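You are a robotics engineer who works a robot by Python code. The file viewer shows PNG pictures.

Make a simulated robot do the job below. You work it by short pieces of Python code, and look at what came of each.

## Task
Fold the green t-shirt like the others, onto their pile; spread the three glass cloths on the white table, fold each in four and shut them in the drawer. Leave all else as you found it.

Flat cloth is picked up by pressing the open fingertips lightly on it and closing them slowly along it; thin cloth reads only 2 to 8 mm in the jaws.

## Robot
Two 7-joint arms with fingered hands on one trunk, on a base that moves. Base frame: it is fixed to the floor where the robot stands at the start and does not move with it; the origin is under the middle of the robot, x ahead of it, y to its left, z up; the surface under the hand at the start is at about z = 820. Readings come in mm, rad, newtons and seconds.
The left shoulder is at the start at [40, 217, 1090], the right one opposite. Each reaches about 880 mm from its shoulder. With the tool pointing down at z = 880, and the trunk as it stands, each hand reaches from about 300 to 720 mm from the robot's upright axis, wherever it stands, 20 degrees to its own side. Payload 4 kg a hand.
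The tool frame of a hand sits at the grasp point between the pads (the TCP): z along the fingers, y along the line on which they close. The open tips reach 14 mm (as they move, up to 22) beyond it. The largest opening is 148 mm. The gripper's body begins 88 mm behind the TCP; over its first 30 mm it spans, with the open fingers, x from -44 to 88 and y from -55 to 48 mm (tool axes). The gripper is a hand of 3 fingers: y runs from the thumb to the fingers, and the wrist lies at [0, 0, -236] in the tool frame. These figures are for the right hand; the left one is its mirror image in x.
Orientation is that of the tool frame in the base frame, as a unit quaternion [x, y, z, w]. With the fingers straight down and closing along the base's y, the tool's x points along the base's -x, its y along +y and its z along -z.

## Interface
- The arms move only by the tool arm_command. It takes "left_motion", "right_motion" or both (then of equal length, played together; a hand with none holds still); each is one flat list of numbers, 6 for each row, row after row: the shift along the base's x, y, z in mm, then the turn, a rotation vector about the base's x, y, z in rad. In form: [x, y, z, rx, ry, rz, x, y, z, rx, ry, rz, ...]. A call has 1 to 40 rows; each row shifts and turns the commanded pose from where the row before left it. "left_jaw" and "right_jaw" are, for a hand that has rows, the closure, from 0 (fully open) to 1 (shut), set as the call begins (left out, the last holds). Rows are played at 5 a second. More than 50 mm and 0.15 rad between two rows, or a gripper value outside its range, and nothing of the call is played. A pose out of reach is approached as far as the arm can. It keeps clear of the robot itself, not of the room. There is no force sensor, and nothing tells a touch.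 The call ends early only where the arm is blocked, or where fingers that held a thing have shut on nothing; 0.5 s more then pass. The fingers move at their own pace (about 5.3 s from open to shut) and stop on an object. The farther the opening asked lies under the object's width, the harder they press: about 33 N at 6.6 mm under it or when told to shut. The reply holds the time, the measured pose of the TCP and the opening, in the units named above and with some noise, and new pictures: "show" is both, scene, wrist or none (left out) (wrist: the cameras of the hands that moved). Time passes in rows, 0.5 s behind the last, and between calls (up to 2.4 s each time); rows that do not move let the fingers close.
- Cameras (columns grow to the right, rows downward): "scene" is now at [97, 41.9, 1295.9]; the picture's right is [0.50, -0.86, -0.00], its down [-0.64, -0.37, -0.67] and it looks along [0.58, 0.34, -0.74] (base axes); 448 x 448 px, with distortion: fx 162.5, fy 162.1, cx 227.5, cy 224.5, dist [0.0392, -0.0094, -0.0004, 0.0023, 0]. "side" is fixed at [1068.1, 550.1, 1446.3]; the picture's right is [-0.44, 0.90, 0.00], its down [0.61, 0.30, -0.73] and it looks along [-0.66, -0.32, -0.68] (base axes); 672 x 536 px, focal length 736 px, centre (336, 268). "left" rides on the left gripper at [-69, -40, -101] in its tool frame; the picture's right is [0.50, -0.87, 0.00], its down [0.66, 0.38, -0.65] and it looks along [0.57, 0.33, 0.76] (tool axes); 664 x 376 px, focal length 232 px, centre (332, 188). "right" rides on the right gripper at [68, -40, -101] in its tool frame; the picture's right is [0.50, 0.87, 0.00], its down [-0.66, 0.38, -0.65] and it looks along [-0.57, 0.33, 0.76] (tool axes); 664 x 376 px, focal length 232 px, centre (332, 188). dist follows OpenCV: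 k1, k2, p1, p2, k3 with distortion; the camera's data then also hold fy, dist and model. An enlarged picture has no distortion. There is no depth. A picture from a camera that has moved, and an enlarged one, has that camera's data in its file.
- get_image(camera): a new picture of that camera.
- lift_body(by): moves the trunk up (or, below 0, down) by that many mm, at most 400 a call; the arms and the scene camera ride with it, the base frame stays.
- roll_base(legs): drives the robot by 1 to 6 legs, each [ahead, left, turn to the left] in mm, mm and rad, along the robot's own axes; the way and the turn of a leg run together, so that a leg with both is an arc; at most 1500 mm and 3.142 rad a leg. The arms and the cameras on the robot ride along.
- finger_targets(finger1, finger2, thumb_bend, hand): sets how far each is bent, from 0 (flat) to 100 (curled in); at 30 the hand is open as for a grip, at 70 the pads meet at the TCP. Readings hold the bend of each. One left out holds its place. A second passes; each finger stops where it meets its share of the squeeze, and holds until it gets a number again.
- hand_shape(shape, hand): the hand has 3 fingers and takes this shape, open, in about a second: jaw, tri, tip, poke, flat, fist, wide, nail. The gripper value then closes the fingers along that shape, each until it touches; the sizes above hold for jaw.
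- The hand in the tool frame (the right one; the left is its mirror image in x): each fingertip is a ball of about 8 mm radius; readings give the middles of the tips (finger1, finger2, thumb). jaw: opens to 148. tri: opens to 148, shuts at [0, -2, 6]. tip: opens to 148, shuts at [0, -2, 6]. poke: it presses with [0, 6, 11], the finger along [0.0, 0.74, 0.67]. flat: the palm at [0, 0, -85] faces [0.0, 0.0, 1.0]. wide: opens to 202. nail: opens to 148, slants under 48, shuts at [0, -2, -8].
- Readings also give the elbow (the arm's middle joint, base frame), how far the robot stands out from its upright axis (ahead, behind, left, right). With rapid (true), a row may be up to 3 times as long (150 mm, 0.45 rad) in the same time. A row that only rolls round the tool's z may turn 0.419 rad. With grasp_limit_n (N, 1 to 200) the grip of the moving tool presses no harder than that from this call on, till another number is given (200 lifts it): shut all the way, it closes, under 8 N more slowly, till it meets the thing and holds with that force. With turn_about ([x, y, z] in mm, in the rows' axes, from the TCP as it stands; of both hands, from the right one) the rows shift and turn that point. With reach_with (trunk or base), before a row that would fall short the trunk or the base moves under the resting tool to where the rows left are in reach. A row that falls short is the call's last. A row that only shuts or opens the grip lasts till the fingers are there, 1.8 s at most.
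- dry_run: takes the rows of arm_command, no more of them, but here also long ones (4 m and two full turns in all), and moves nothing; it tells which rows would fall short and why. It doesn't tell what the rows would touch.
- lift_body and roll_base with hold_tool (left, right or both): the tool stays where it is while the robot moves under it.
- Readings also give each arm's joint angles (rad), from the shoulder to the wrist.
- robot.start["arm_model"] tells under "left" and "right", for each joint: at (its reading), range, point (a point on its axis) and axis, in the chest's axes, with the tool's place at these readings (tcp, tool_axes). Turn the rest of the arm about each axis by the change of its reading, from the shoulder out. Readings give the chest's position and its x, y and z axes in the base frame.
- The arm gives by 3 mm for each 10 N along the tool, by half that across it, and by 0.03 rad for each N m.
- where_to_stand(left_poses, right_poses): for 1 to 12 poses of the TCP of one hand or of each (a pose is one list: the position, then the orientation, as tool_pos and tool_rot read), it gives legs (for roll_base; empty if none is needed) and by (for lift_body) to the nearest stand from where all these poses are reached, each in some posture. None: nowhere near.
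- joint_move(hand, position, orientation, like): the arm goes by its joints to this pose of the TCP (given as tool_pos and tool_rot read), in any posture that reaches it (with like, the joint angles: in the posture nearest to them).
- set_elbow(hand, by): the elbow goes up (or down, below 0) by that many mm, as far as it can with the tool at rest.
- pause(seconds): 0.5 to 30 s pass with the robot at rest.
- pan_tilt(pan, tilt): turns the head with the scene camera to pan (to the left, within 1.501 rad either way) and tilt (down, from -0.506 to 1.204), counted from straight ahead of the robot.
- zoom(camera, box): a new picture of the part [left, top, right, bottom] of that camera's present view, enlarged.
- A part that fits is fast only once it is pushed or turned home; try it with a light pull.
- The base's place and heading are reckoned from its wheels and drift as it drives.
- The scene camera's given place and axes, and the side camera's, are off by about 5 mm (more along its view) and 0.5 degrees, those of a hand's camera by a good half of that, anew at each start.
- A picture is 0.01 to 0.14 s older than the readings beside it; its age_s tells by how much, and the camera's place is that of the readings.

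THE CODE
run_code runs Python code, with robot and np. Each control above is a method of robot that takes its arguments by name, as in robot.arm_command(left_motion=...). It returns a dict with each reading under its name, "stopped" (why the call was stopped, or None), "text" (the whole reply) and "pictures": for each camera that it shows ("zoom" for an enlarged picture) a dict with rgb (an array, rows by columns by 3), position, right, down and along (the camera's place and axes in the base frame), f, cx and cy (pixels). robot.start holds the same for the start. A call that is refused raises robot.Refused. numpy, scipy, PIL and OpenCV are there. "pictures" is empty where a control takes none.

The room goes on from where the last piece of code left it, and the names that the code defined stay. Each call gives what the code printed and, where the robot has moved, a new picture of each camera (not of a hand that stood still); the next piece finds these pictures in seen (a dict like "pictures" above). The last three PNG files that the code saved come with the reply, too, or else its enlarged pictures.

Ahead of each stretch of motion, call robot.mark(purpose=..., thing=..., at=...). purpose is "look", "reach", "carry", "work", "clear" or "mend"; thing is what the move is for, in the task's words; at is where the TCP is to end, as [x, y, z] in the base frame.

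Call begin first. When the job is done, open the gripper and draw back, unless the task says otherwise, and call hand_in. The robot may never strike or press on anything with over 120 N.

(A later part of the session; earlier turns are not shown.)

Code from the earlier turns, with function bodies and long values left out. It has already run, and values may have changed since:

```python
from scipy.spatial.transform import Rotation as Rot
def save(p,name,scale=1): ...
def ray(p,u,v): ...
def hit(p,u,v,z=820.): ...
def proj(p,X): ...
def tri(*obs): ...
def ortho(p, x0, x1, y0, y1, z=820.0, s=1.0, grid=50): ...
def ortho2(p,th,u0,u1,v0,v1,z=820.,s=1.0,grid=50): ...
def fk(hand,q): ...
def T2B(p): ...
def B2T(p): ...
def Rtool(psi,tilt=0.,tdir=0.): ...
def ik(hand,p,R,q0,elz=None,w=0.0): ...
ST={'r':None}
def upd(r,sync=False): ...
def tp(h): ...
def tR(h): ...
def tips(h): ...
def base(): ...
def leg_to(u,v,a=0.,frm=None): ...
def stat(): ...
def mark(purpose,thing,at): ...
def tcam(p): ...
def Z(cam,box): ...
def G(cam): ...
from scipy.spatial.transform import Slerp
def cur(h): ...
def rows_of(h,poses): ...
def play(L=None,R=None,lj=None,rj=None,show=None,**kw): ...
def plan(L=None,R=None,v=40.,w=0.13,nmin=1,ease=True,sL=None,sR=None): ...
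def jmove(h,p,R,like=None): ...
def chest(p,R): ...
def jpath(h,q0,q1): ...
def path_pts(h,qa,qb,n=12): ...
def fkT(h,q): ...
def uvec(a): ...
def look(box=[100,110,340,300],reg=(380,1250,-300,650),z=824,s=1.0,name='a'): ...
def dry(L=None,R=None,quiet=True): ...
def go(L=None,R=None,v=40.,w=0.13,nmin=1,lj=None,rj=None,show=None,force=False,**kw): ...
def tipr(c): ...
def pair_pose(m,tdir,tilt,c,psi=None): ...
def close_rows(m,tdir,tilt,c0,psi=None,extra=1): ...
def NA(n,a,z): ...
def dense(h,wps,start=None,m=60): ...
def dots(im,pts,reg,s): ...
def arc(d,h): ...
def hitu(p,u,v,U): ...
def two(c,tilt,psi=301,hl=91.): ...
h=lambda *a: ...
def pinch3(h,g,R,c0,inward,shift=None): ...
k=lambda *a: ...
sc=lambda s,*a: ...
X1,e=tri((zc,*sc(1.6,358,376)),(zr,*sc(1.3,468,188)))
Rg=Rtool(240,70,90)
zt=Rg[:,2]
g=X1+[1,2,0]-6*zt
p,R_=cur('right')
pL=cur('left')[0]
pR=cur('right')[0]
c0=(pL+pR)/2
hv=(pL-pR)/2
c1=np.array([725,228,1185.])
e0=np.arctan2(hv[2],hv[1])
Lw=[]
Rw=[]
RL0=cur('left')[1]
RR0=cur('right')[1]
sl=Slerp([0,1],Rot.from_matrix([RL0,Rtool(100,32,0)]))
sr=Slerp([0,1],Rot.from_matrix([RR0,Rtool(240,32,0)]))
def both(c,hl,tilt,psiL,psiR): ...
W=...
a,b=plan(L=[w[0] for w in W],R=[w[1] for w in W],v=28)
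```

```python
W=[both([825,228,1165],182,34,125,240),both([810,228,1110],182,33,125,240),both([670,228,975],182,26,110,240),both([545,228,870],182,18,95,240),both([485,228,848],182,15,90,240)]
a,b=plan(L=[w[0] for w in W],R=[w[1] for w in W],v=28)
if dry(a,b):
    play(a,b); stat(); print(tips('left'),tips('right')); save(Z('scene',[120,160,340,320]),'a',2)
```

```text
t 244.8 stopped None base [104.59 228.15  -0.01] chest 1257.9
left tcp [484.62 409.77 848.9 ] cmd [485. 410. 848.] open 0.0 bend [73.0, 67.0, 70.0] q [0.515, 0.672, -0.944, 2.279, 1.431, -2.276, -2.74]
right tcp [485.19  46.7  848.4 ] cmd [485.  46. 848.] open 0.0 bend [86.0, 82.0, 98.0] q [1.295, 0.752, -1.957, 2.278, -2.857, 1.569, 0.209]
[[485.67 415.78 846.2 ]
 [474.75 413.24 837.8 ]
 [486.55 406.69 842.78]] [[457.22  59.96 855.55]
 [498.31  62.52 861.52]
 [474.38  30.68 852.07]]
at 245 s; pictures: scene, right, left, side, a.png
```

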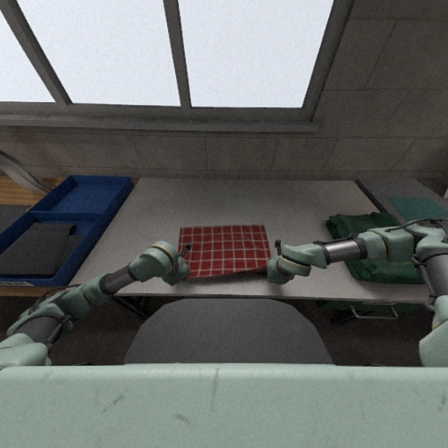

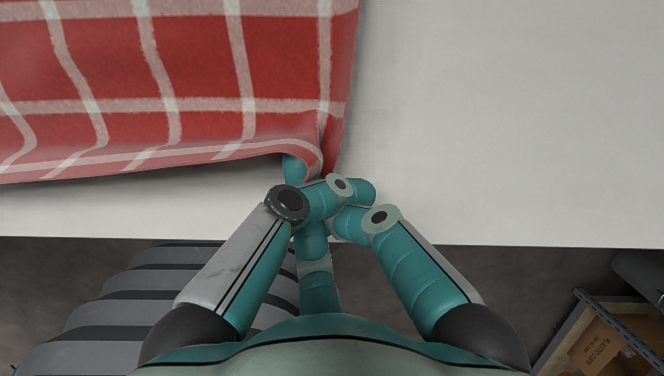

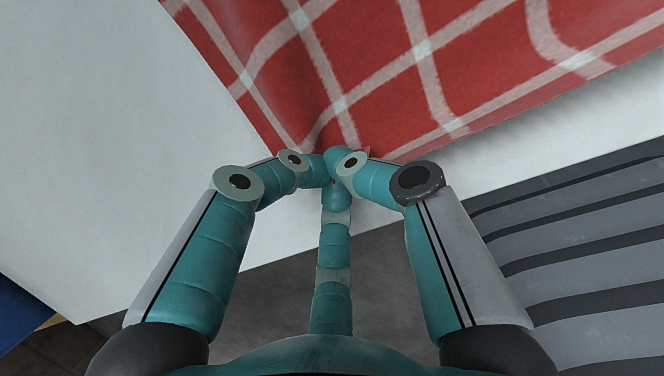

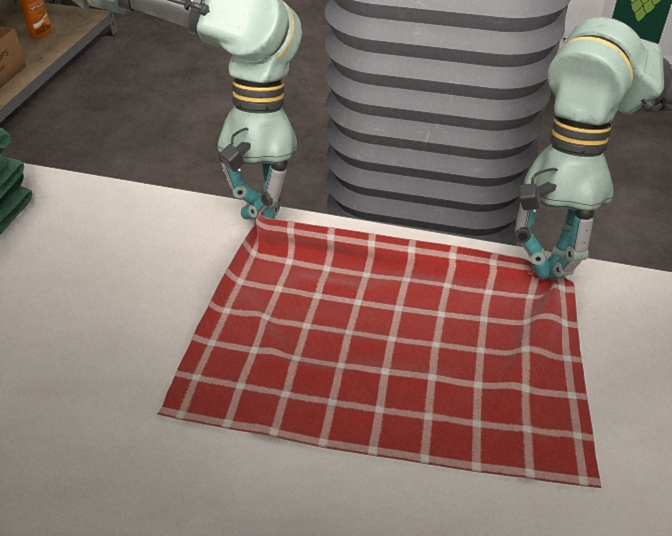

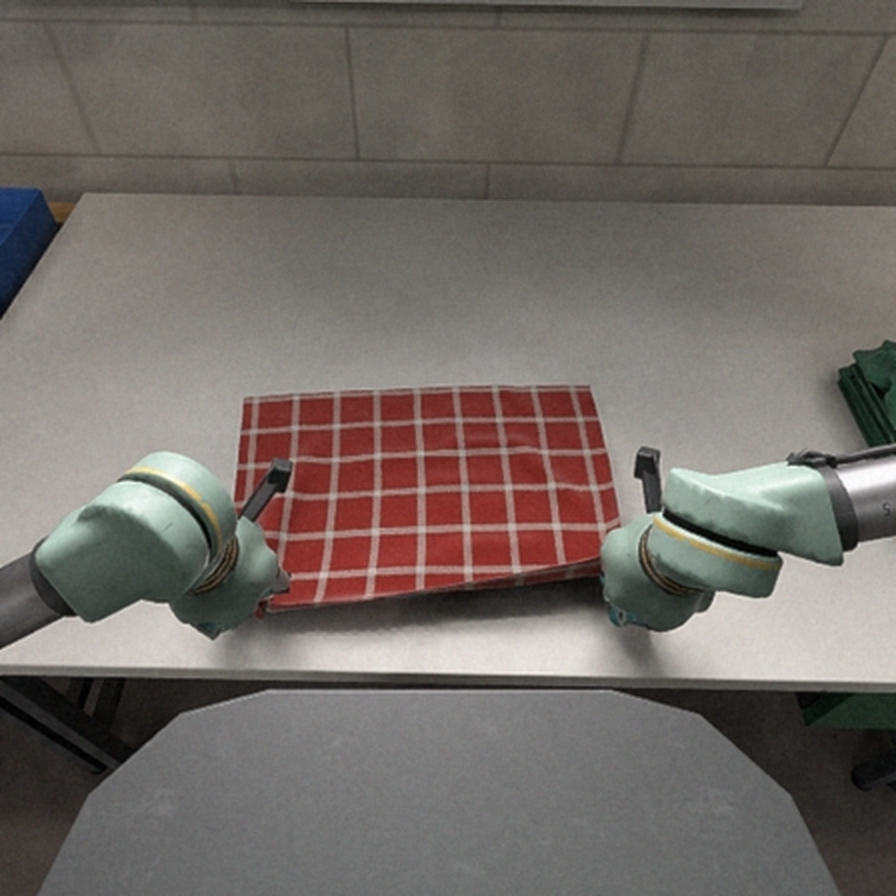

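```python
print(ST['r']['left_elbow'],B2T(ST['r']['left_elbow']),B2T(ST['r']['right_elbow']))
pL=cur('left')[0]; pR=cur('right')[0]
mark('clear','red glass cloth',pL+[0,30,100])
go(L=[pL+[-3,3,2]],R=[pR+[-3,-3,2]],nmin=16,lj=0.7,rj=0.7); stat()
go(L=[(pL+[-22,22,6],Rtool(95,8,0)),(pL+[-15,45,70],Rtool(120)),(pL+[60,50,130],Rtool(180))],R=[(pR+[-25,-20,6],Rtool(240,8,0)),(pR+[-15,-45,70],Rtool(225)),(pR+[60,-50,130],Rtool(190))],v=35); stat()
p=look(box=[150,200,310,310],reg=(400,860,-50,500),z=822,s=1.8)
print(B2T(ST['r']['left_elbow']),B2T(ST['r']['right_elbow']))
```

```text
[170.0, 702.0, 1006.0] [ 306.27  654.14 1006.  ] [ 412.88 -217.5  1170.  ]
t 250.1 stopped None base [104.59 228.15  -0.01] chest 1257.9
left tcp [482.51 412.95 849.7 ] cmd [482. 413. 850.] open 44.0 bend [58.0, 58.0, 58.0] q [0.511, 0.684, -0.942, 2.29, 1.433, -2.272, -2.74]
right tcp [481.63  43.75 849.4 ] cmd [482.  43. 850.] open 44.9 bend [58.0, 58.0, 58.0] q [1.295, 0.764, -1.96, 2.292, -2.864, 1.573, 0.211]
t 253.5 stopped None base [104.59 228.15  -0.01] chest 1258.3
left tcp [545.07 460.25 977.8 ] cmd [545. 460. 978.] open 44.0 bend [58.0, 58.0, 58.0] q [1.176, 0.824, -1.176, 2.019, 2.152, -2.211, -1.237]
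right tcp [544.61  -2.92 977.8 ] cmd [545.  -4. 978.] open 44.9 bend [58.0, 58.0, 58.0] q [1.515, 0.857, -1.642, 2.016, -2.211, 1.791, 0.433]
[ 396.01  694.08 1167.  ] [ 402.31 -244.94 1243.  ]
at 253 s; pictures: scene, right, left, side, a.png
```

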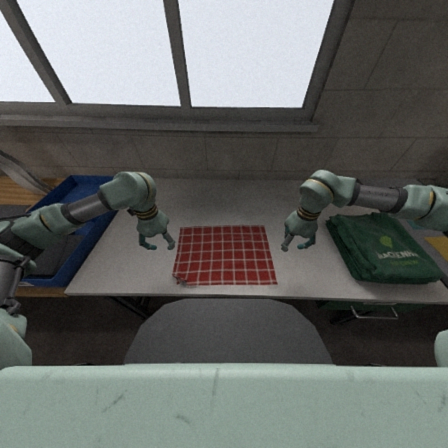

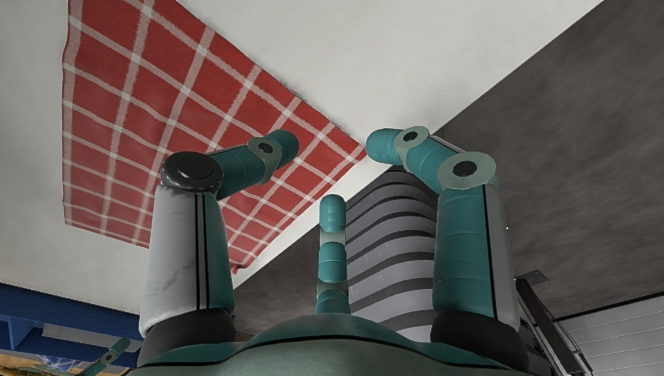

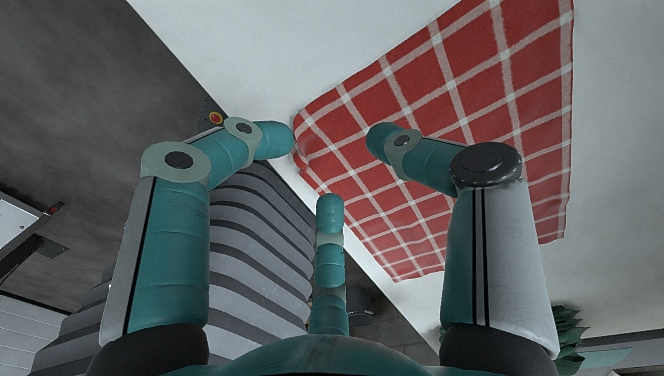

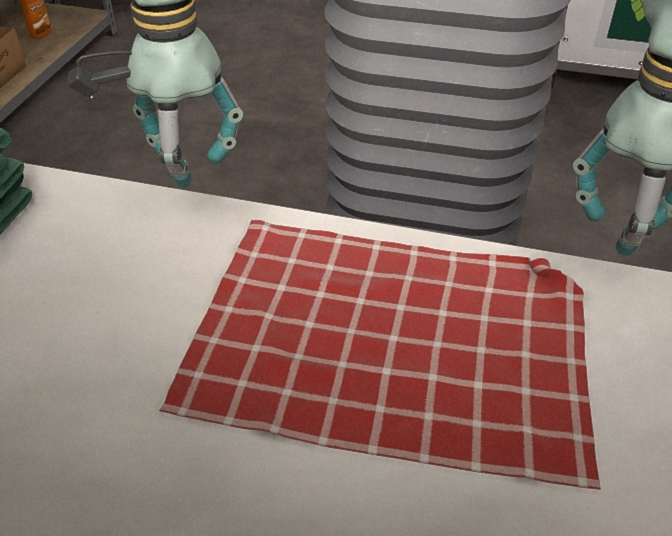

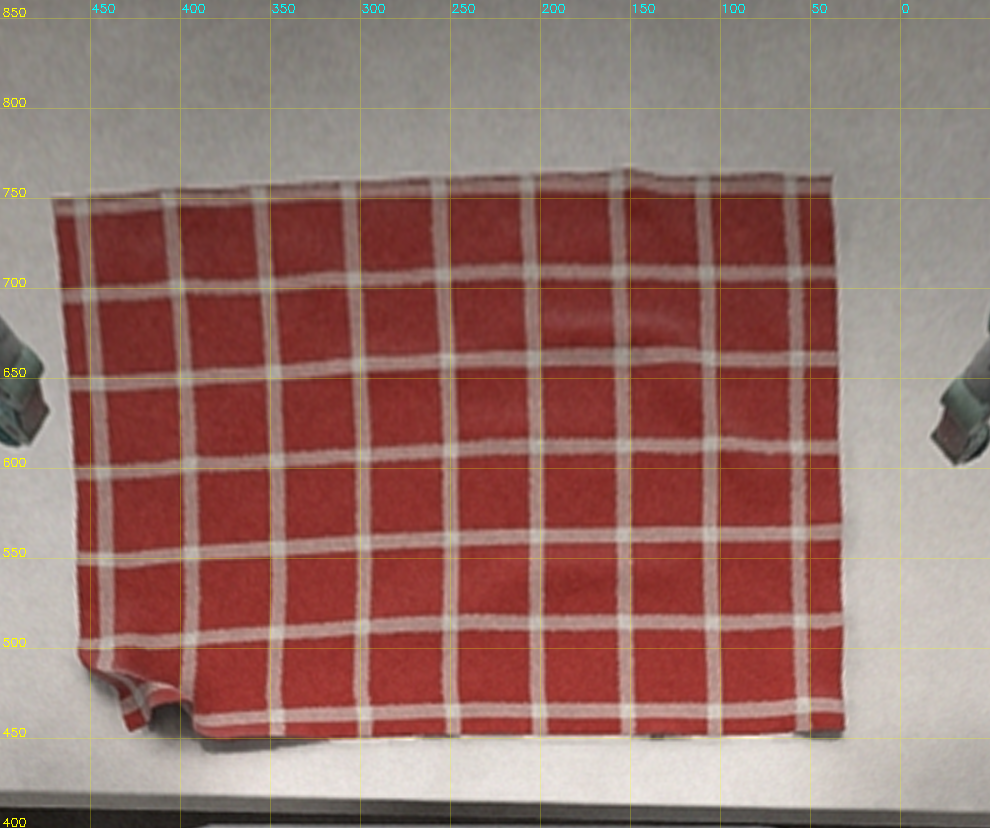

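```python
g=np.array([478,414,834.]); Rg=Rtool(200)
mark('work','red glass cloth (smooth the corner)',g)
a,_=plan(L=[(g+[10,8,55],Rg),(g+[0,0,9],Rg)],v=32); a+=[(g+[0,0,3],Rg),(g,Rg)]
assert dry(a); play(a,None,lj=0.785); stat()
play([(g+uvec(140)*9*min(1,(i+1)/6),Rg) for i in range(7)],None,lj=0.55)
# on to the middles of the two long edges
mF=np.array([746,254,827.5]); mN=np.array([466,243,827.5]); C0=0.70
gF=pair_pose(mF,2,14,C0); gN=pair_pose(mN,182,0,C0,psi=122)
mark('reach','red glass cloth (middle of the long edges)',gF[0])
go(L=[cur('left')[0]+[5,0,45],([640,330,925],Rtool(190,8,0)),(gF[0]+[0,0,40],gF[1])],R=[([505,60,960],Rtool(165)),([470,190,910],Rtool(135)),(gN[0]+[0,0,40],gN[1])],v=38,lj=C0,rj=C0); stat()
reg=(420,800,150,490)
save(np.concatenate([dots(ortho(p,*reg,z=822,s=2,grid=25),list(tips('left'))+list(tips('right')),reg,2) for p in (G('left'),G('right'))],1),'a')
save(Z('scene',[160,250,220,310]),'b',1.5)
```

```text
t 255.7 stopped None base [104.59 228.15  -0.  ] chest 1257.7
left tcp [478.45 414.08 835.7 ] cmd [478. 414. 834.] open 31.4 bend [62.0, 62.0, 62.0] q [0.836, 0.738, -1.265, 2.091, 1.672, -2.011, -0.874]
right tcp [544.23  -3.25 977.6 ] cmd [545.  -4. 978.] open 44.9 bend [58.0, 58.0, 58.0] q [1.517, 0.857, -1.642, 2.014, -2.21, 1.791, 0.431]
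t 261.1 stopped None base [104.59 228.15  -0.  ] chest 1258.1
left tcp [759.99 254.78 876.9 ] cmd [759.19 254.46 876.97] open 67.1 bend [52.0, 52.0, 52.0] q [1.14, 0.026, -1.133, 0.892, 1.326, -1.721, -1.812]
right tcp [450.32 243.37 873.6 ] cmd [450.91 242.47 873.5 ] open 44.9 bend [58.0, 58.0, 58.0] q [1.185, 0.204, -1.644, 1.979, -2.604, 1.936, 2.164]
at 262 s; pictures: scene, right, left, side, a.png, b.png
```

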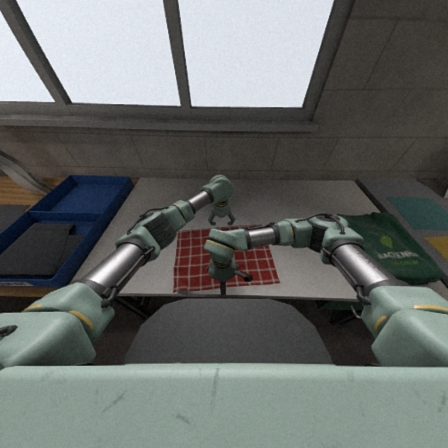

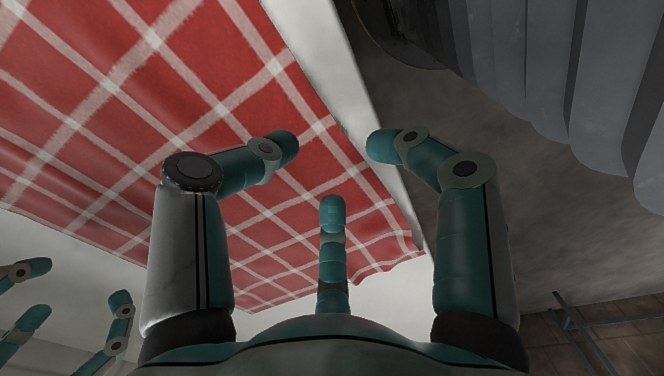

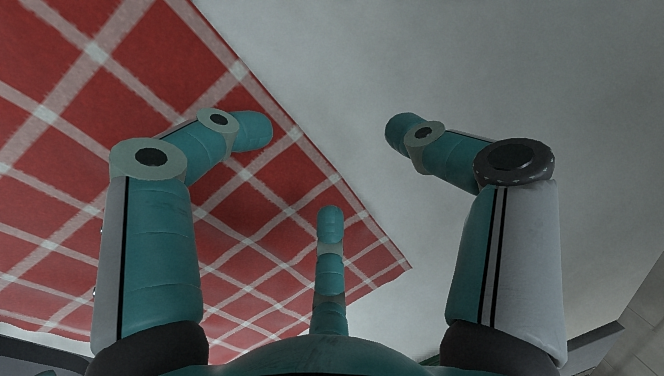

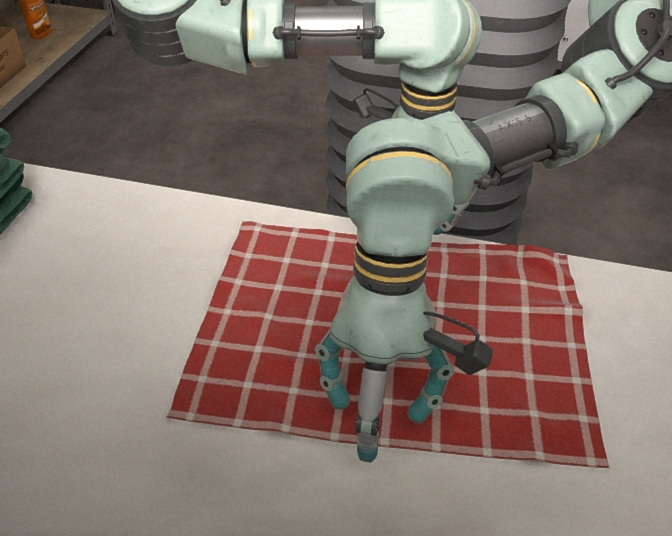

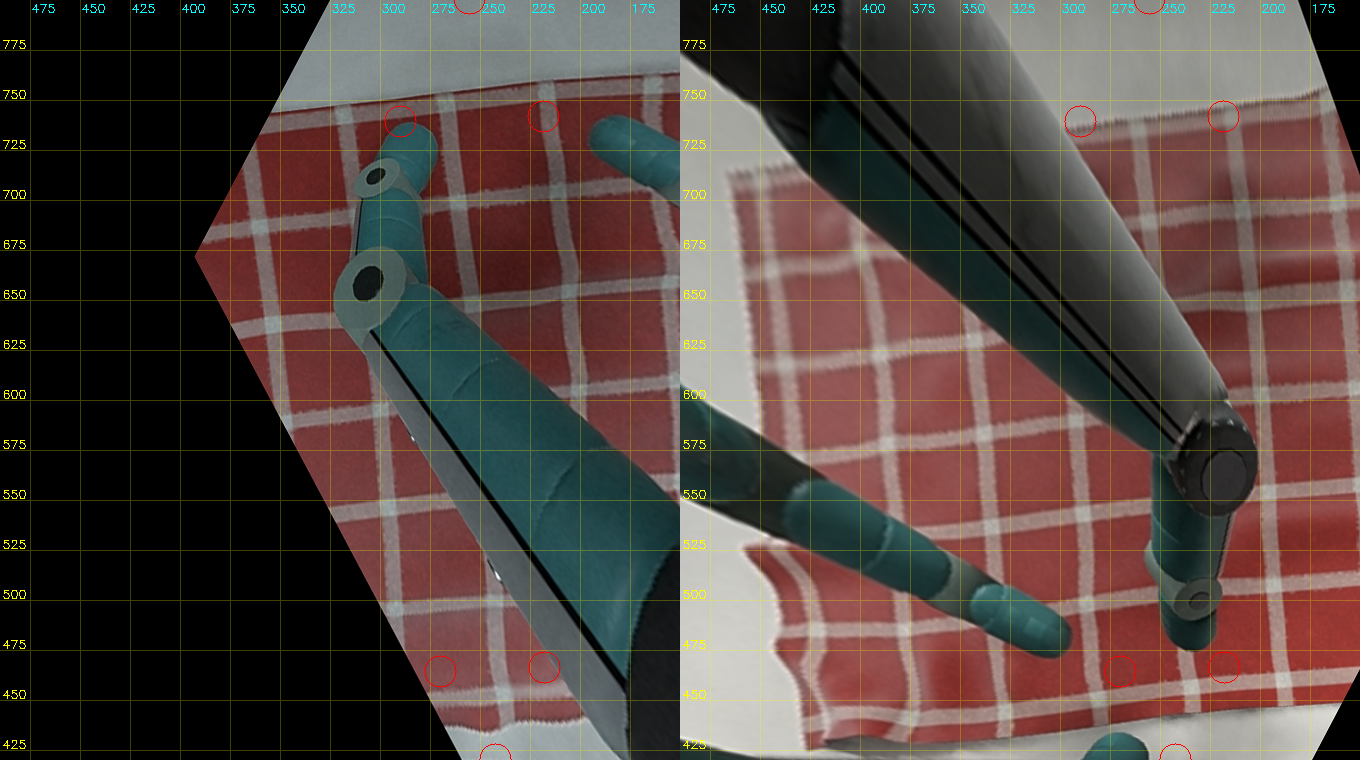

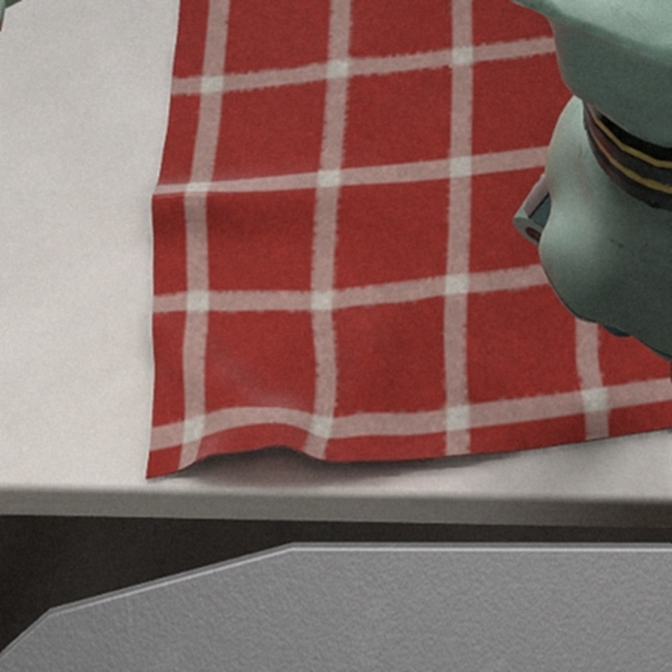

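```python
mF=np.array([738,261.5,827.5]); mN=np.array([455,231.5,827.5])
gF=pair_pose(mF,6,14,C0); gN=pair_pose(mN,186,6,C0,psi=126)
a,b=plan(L=[(gF[0]+[0,0,9],gF[1])],R=[(gN[0]+[0,0,9],gN[1])],v=20,nmin=5)
a+=[(gF[0]+[0,0,z],gF[1]) for z in (3,0)]; b+=[(gN[0]+[0,0,z],gN[1]) for z in (3,0)]
ca=close_rows(mF,6,14,C0,extra=2); cb=close_rows(mN,186,6,C0,psi=126,extra=2)
assert dry(a+ca,b+cb)
play(a,b,lj=C0+0.005); stat(); print(tips('left'),tips('right'))
mark('work','red glass cloth (pinch)',gF[0])
play(ca,cb,lj=1,rj=1,grasp_limit_n=14); stat()
mark('work','red glass cloth (fold in half)',[740,370,1090])
pL=cur('left')[0]; pR=cur('right')[0]
go(L=[pL+[0,0,55]],R=[pR+[0,0,55]],v=20); stat()
```

```text
t 265.7 stopped None base [104.59 228.15  -0.01] chest 1258.2
left tcp [752.16 262.49 838.6 ] cmd [751.13 262.88 836.97] open 43.1 bend [59.0, 59.0, 59.0] q [1.086, 0.021, -1.15, 0.852, 1.257, -1.641, -1.789]
right tcp [440.09 231.16 837.1 ] cmd [440.69 230.   835.05] open 45.4 bend [58.0, 59.0, 58.0] q [1.115, 0.237, -1.66, 1.897, -2.541, 1.857, 2.035]
[[737.88 285.81 830.08]
 [742.49 237.03 830.06]
 [782.65 264.6  839.94]] [[410.17 228.4  833.93]
 [451.48 259.13 830.34]
 [457.1  206.67 829.19]]
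t 268.4 stopped None base [104.59 228.15  -0.01] chest 1258.1
left tcp [742.08 261.07 837.1 ] cmd [740.42 261.75 834.29] open 0.0 bend [69.0, 70.0, 70.0] q [1.065, 0.047, -1.155, 0.934, 1.258, -1.674, -1.733]
right tcp [451.68 231.97 836.  ] cmd [451.67 231.15 833.89] open 0.0 bend [70.0, 71.0, 70.0] q [1.122, 0.234, -1.653, 1.854, -2.524, 1.845, 2.002]
t 269.8 stopped None base [104.59 228.15  -0.01] chest 1258.1
left tcp [740.91 261.82 887.9 ] cmd [740.42 261.75 889.29] open 0.0 bend [69.0, 70.0, 70.0] q [1.119, 0.084, -1.126, 1.063, 1.37, -1.85, -1.614]
right tcp [450.84 231.83 889.1 ] cmd [451.67 231.15 888.89] open 0.0 bend [70.0, 70.0, 70.0] q [1.213, 0.237, -1.602, 1.944, -2.459, 1.932, 2.025]
at 270 s; pictures: scene, right, left, side
```

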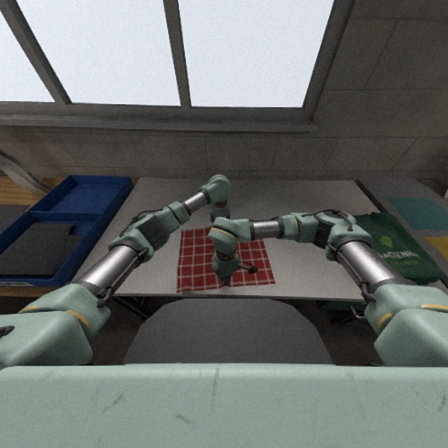

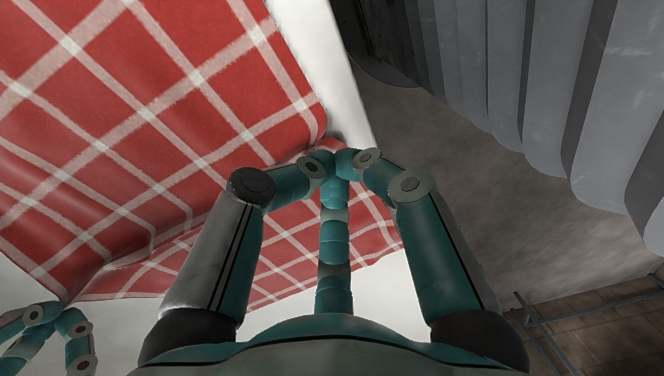

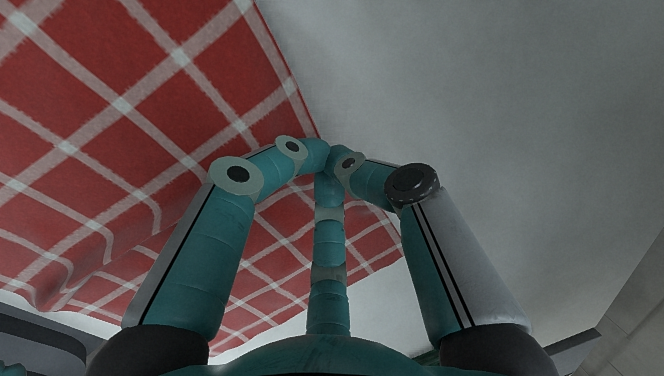

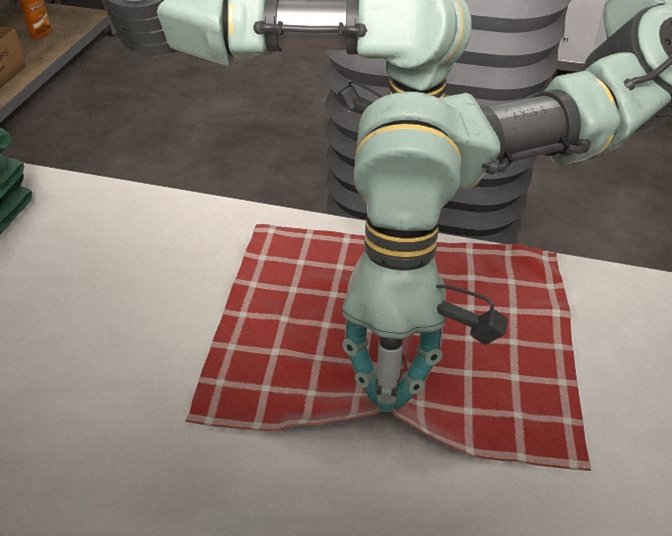

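```python
pr=G('right'); reg=(400,560,150,330)
save(dots(ortho(pr,*reg,z=823,s=4,grid=25),[],reg,4),'a'); save(Z('right',[250,90,420,220]),'b',1.5); save(Z('side',[320,360,460,460]),'c')
```

```text
at 270 s; pictures: a.png, b.png, c.png
```

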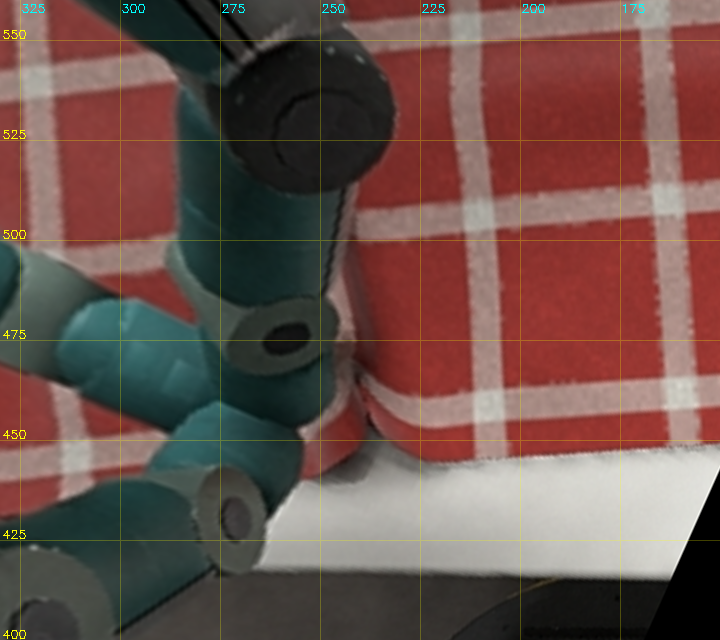

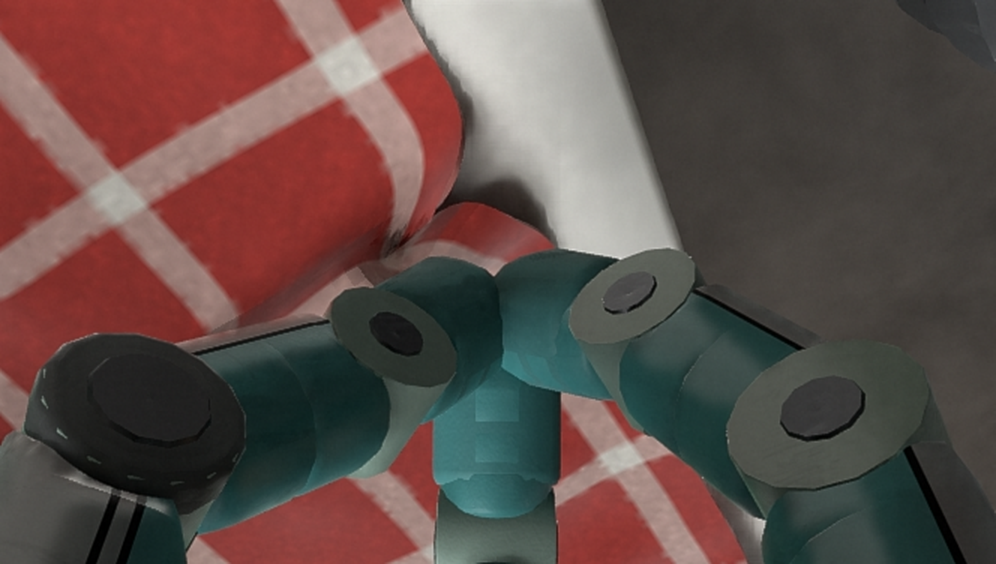

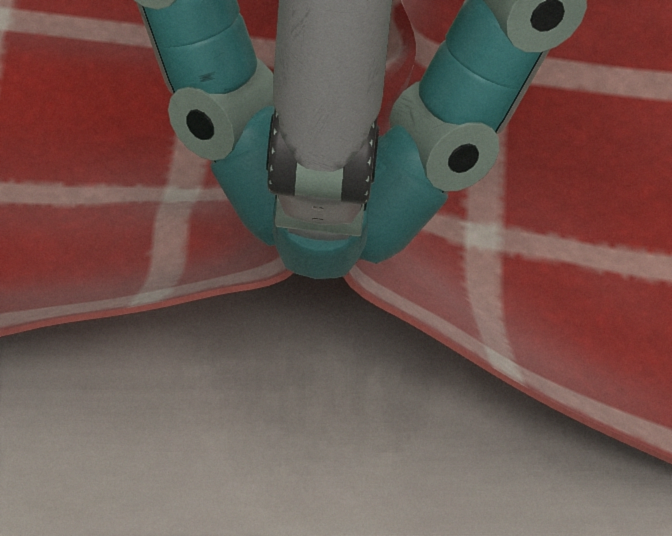

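```python
mN=np.array([480,239,827.5])
gN=pair_pose(mN,186,10,C0,psi=126)
mark('mend','red glass cloth (near edge, pinch again)',gN[0])
_,b=plan(R=[(gN[0]+[0,0,35],gN[1]),(gN[0]+[0,0,9],gN[1])],v=12,nmin=9); b+=[(gN[0]+[0,0,z],gN[1]) for z in (3,0)]
cb=close_rows(mN,186,10,C0,psi=126,extra=2)
assert dry(None,b+cb)
play(None,b,rj=C0); print(tips('right'))
play(None,cb,rj=1,grasp_limit_n=20); stat()
mark('work','red glass cloth (fold in half)',[740,370,1090])
pL=cur('left')[0]; pR=cur('right')[0]
go(L=[pL+[0,0,30]],R=[pR+[-2,0,84]],v=20); stat()
```

```text
[[436.09 235.75 837.63]
 [475.65 265.53 829.98]
 [483.37 215.   830.02]]
t 275.2 stopped None base [104.59 228.15  -0.01] chest 1258.1
left tcp [741.36 261.53 888.5 ] cmd [740.42 261.75 889.29] open 0.0 bend [69.0, 70.0, 70.0] q [1.121, 0.08, -1.126, 1.056, 1.37, -1.847, -1.618]
right tcp [476.18 239.55 837.1 ] cmd [477.12 238.7  834.1 ] open 0.0 bend [68.0, 69.0, 70.0] q [1.143, 0.197, -1.623, 1.695, -2.416, 1.838, 1.873]
t 276.9 stopped None base [104.59 228.15  -0.01] chest 1258.1
left tcp [741.34 262.45 918.1 ] cmd [740.42 261.75 919.29] open 0.0 bend [69.0, 70.0, 70.0] q [1.157, 0.096, -1.112, 1.11, 1.44, -1.936, -1.557]
right tcp [474.1  239.36 917.9 ] cmd [475.12 238.7  918.1 ] open 0.0 bend [68.0, 68.0, 70.0] q [1.279, 0.209, -1.559, 1.822, -2.328, 1.962, 1.911]
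at 277 s; pictures: scene, right, left, side
```

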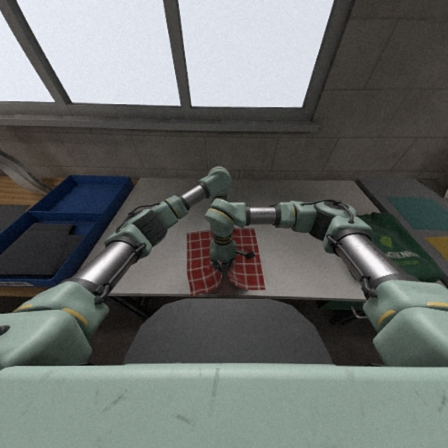

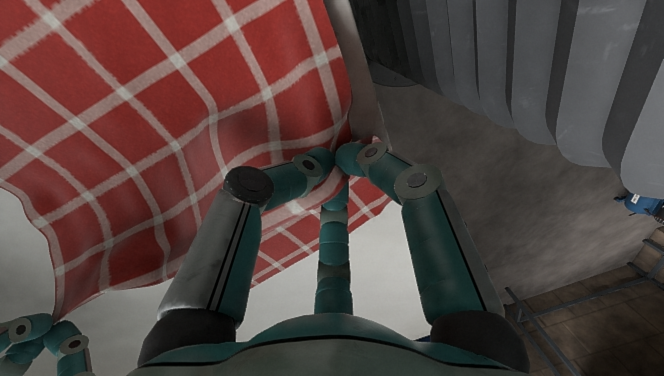

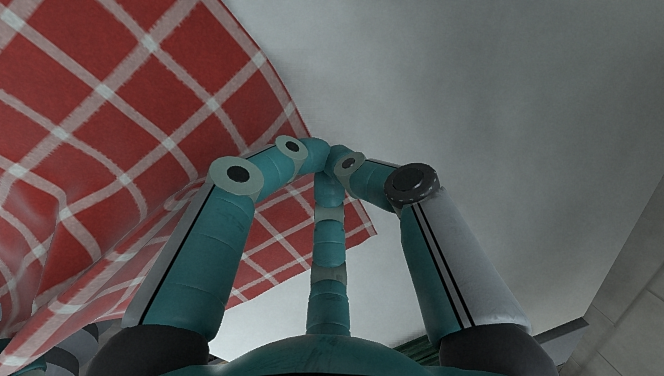

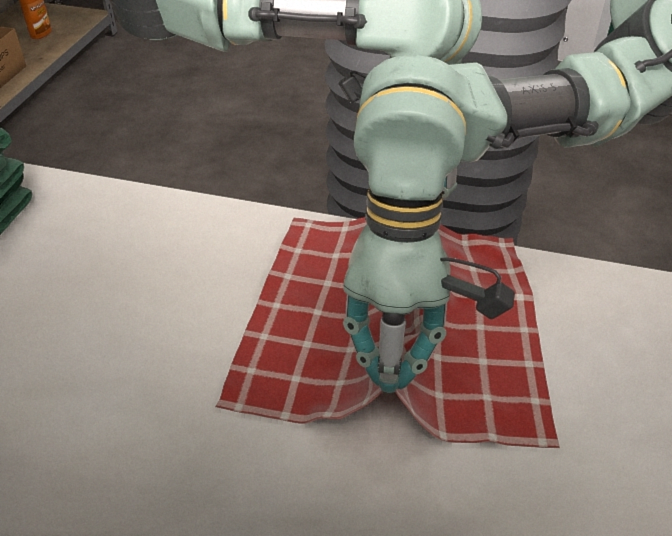

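```python
def turn_pair(c1,ang1,RL1,RR1,zfirst=None,n=6):
    pL,RL0=cur('left'); pR,RR0=cur('right'); c0=(pL+pR)/2; hv=(pL-pR)/2
    a0=np.degrees(np.arctan2(hv[1],hv[0])); hl=np.linalg.norm(hv[:2])
    sl=Slerp([0,1],Rot.from_matrix([RL0,RL1])); sr=Slerp([0,1],Rot.from_matrix([RR0,RR1]))
    Lw=[];Rw=[]
    if zfirst is not None:
        c0=np.r_[c0[:2],zfirst]; Lw.append((c0+hl*uvec(a0),RL0)); Rw.append((c0-hl*uvec(a0),RR0))
    for s in np.linspace(0,1,n+1)[1:]:
        c=c0+(np.array(c1,float)-c0)*s; an=a0+(ang1-a0)*s
        Lw.append((c+hl*uvec(an),sl(s).as_matrix())); Rw.append((c-hl*uvec(an),sr(s).as_matrix()))
    return Lw,Rw,hl
Lw,Rw,hl=turn_pair([770,235,1075],90,Rtool(270,25,0),Rtool(210,25,0),zfirst=1045)
a,b=plan(L=Lw,R=Rw,v=30,w=0.11)
if dry(a,b):
    play(a,b); stat(); print(hl); save(Z('scene',[150,140,310,270]),'a',2)
```

```text
t 284.1 stopped None base [104.59 228.15  -0.01] chest 1258.1
left tcp [ 770.63  368.03 1073.7 ] cmd [ 770.    368.15 1075.  ] open 0.0 bend [69.0, 70.0, 70.0] q [1.335, 0.389, -1.038, 1.429, 1.623, -2.068, -0.038]
right tcp [ 769.64  102.31 1074.7 ] cmd [ 770.    101.85 1075.  ] open 0.0 bend [68.0, 68.0, 70.0] q [1.731, 0.421, -1.738, 1.422, -2.232, 1.497, 0.103]
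133.1489259507521
at 284 s; pictures: scene, right, left, side, a.png
```

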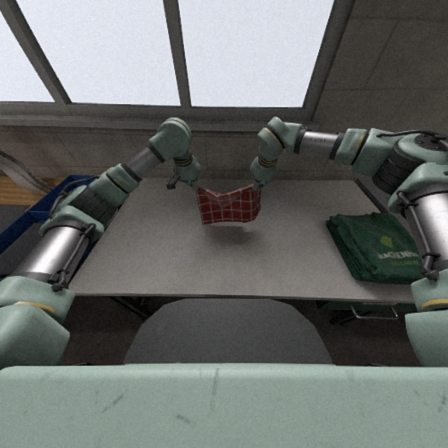

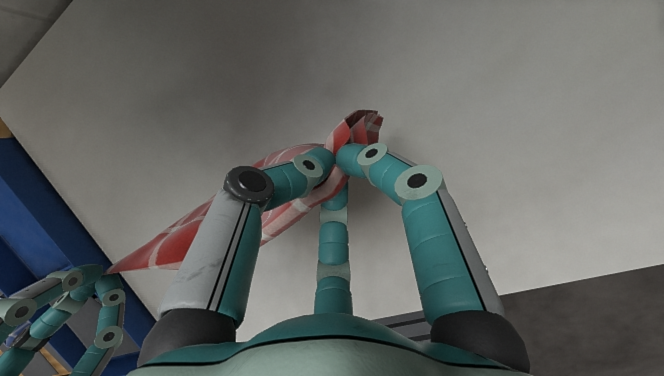

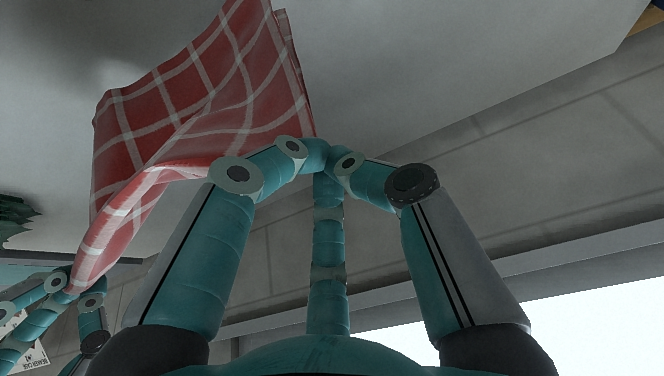

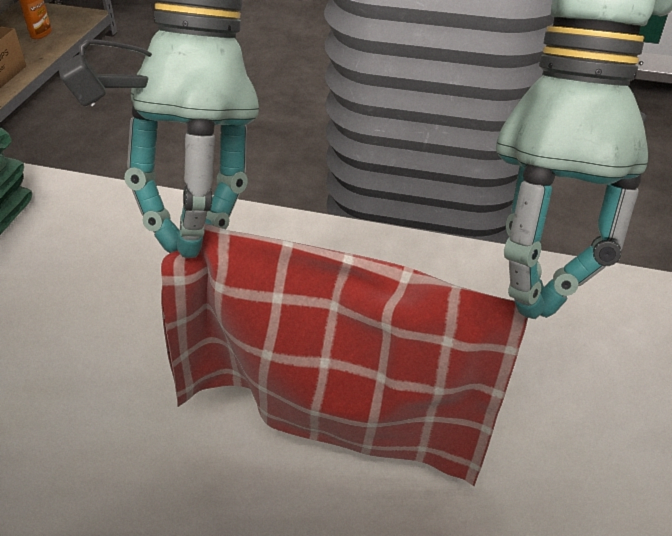

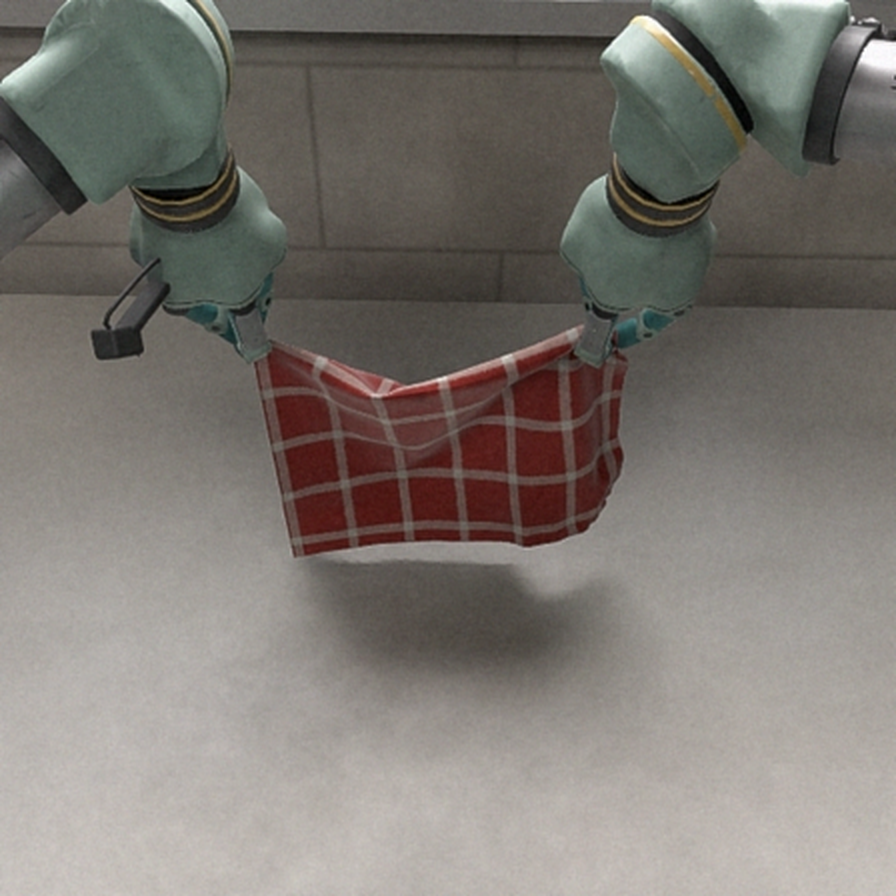

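```python
W=[both([785,235,1045],138,26,270,180),both([765,235,1010],138,26,270,180),both([660,235,915],138,25,270,180),both([575,235,858],138,24,270,180),both([515,235,846],138,22,270,180)]
a,b=plan(L=[w[0] for w in W],R=[w[1] for w in W],v=25)
mark('work','red glass cloth (lay it down doubled)',W[-1][0][0])
if dry(a,b):
    play(a,b); stat(); print(tips('left'),tips('right')); save(Z('side',[180,190,580,480]),'a',1.5)
```

```text
t 288.4 stopped None base [104.59 228.15  -0.01] chest 1259.4
left tcp [515.36 373.73 845.3 ] cmd [515. 373. 846.] open 0.0 bend [69.0, 70.0, 70.0] q [0.714, 0.646, -1.251, 2.222, 1.204, -2.065, 0.466]
right tcp [514.82  98.13 846.1 ] cmd [515.  97. 846.] open 0.0 bend [68.0, 68.0, 70.0] q [1.676, 0.286, -2.527, 2.208, -2.871, 1.222, 2.014]
[[510.33 371.22 836.38]
 [524.48 368.39 841.67]
 [517.86 376.7  838.85]] [[512.93  89.31 838.16]
 [511.71 106.91 837.8 ]
 [524.71  98.49 842.97]]
at 288 s; pictures: scene, right, left, side, a.png
```

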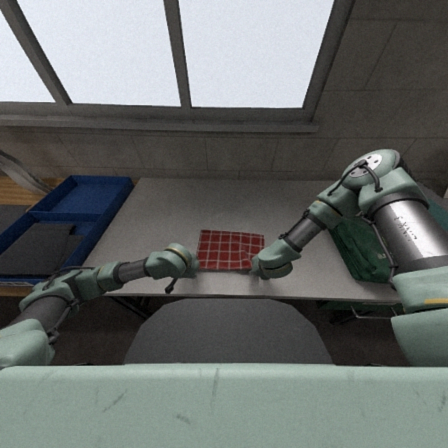

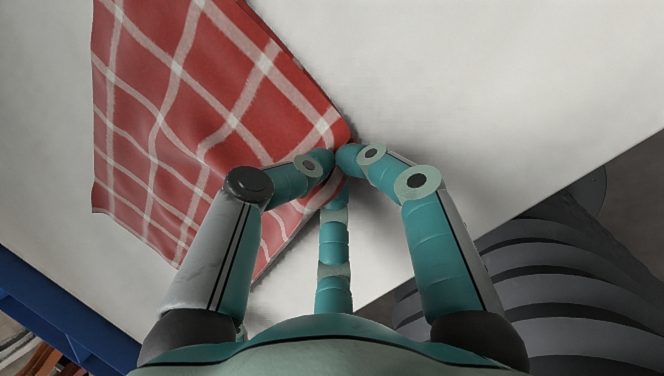

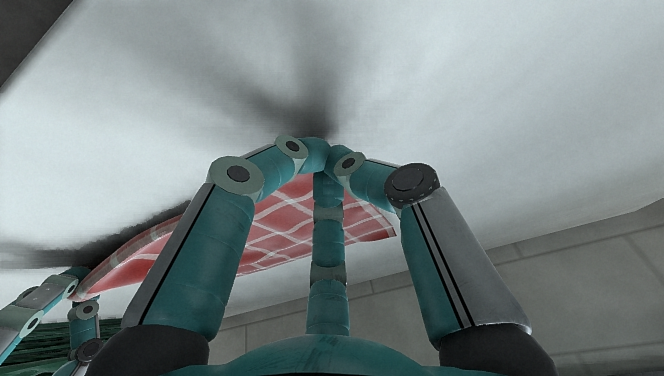

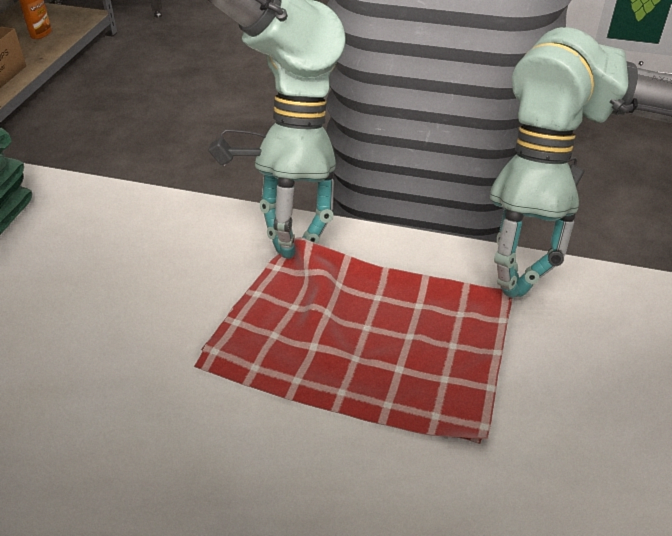

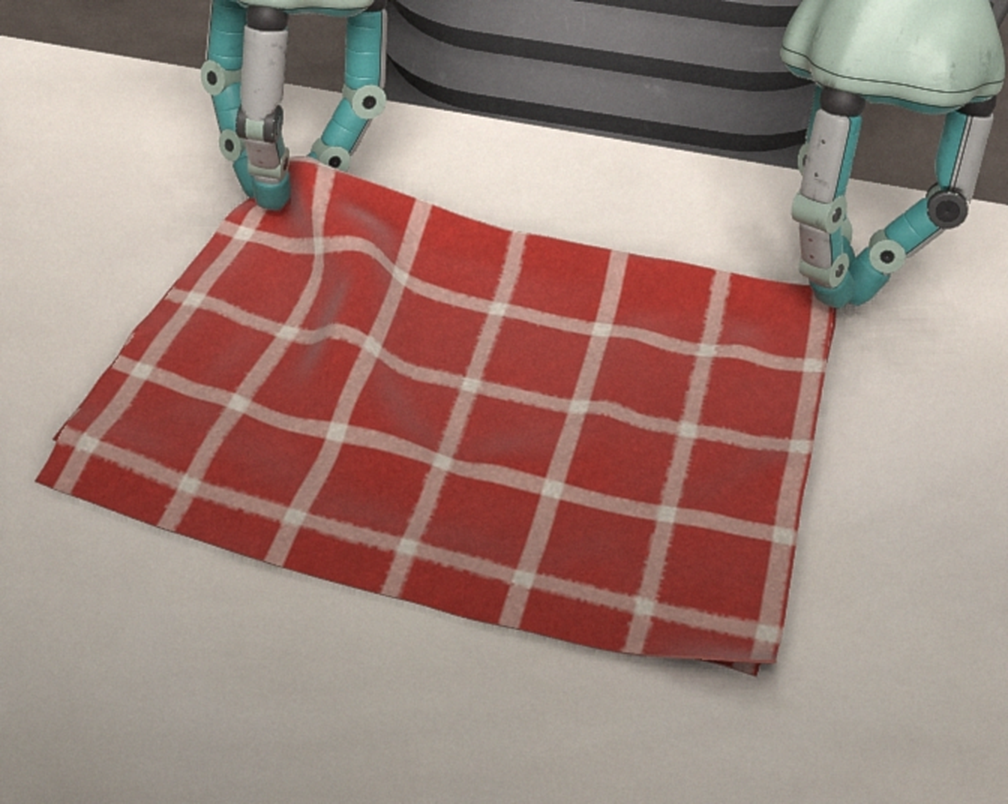

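```python
pL=cur('left')[0]; pR=cur('right')[0]
mark('clear','red glass cloth',pL+[60,40,110])
go(L=[pL+[-4,3,5]],R=[pR+[-6,-3,3]],nmin=7,lj=0.72,rj=0.72)
go(L=[(pL+[-15,22,12],Rtool(265,14,0)),(pL+[0,40,70],Rtool(240,5,0)),(pL+[80,40,115],Rtool(200))],R=[(pR+[-36,-10,4],Rtool(180,12,0)),(pR+[-35,-25,65],Rtool(170)),(pR+[-10,-40,115],Rtool(150))],v=35); stat()
p=look(box=[170,205,290,295],reg=(440,780,30,430),z=824,s=2.2)
```

```text
t 294.0 stopped None base [104.59 228.15  -0.01] chest 1254.1
left tcp [594.87 413.51 959.6 ] cmd [595. 413. 961.] open 42.6 bend [59.0, 59.0, 59.0] q [1.134, 0.62, -1.103, 1.794, 2.121, -2.318, -0.892]
right tcp [503.97  57.78 961.  ] cmd [505.  57. 961.] open 42.1 bend [59.0, 59.0, 58.0] q [1.841, 0.644, -2.138, 2.159, -1.977, 1.318, 1.616]
at 294 s; pictures: scene, right, left, side, a.png
```

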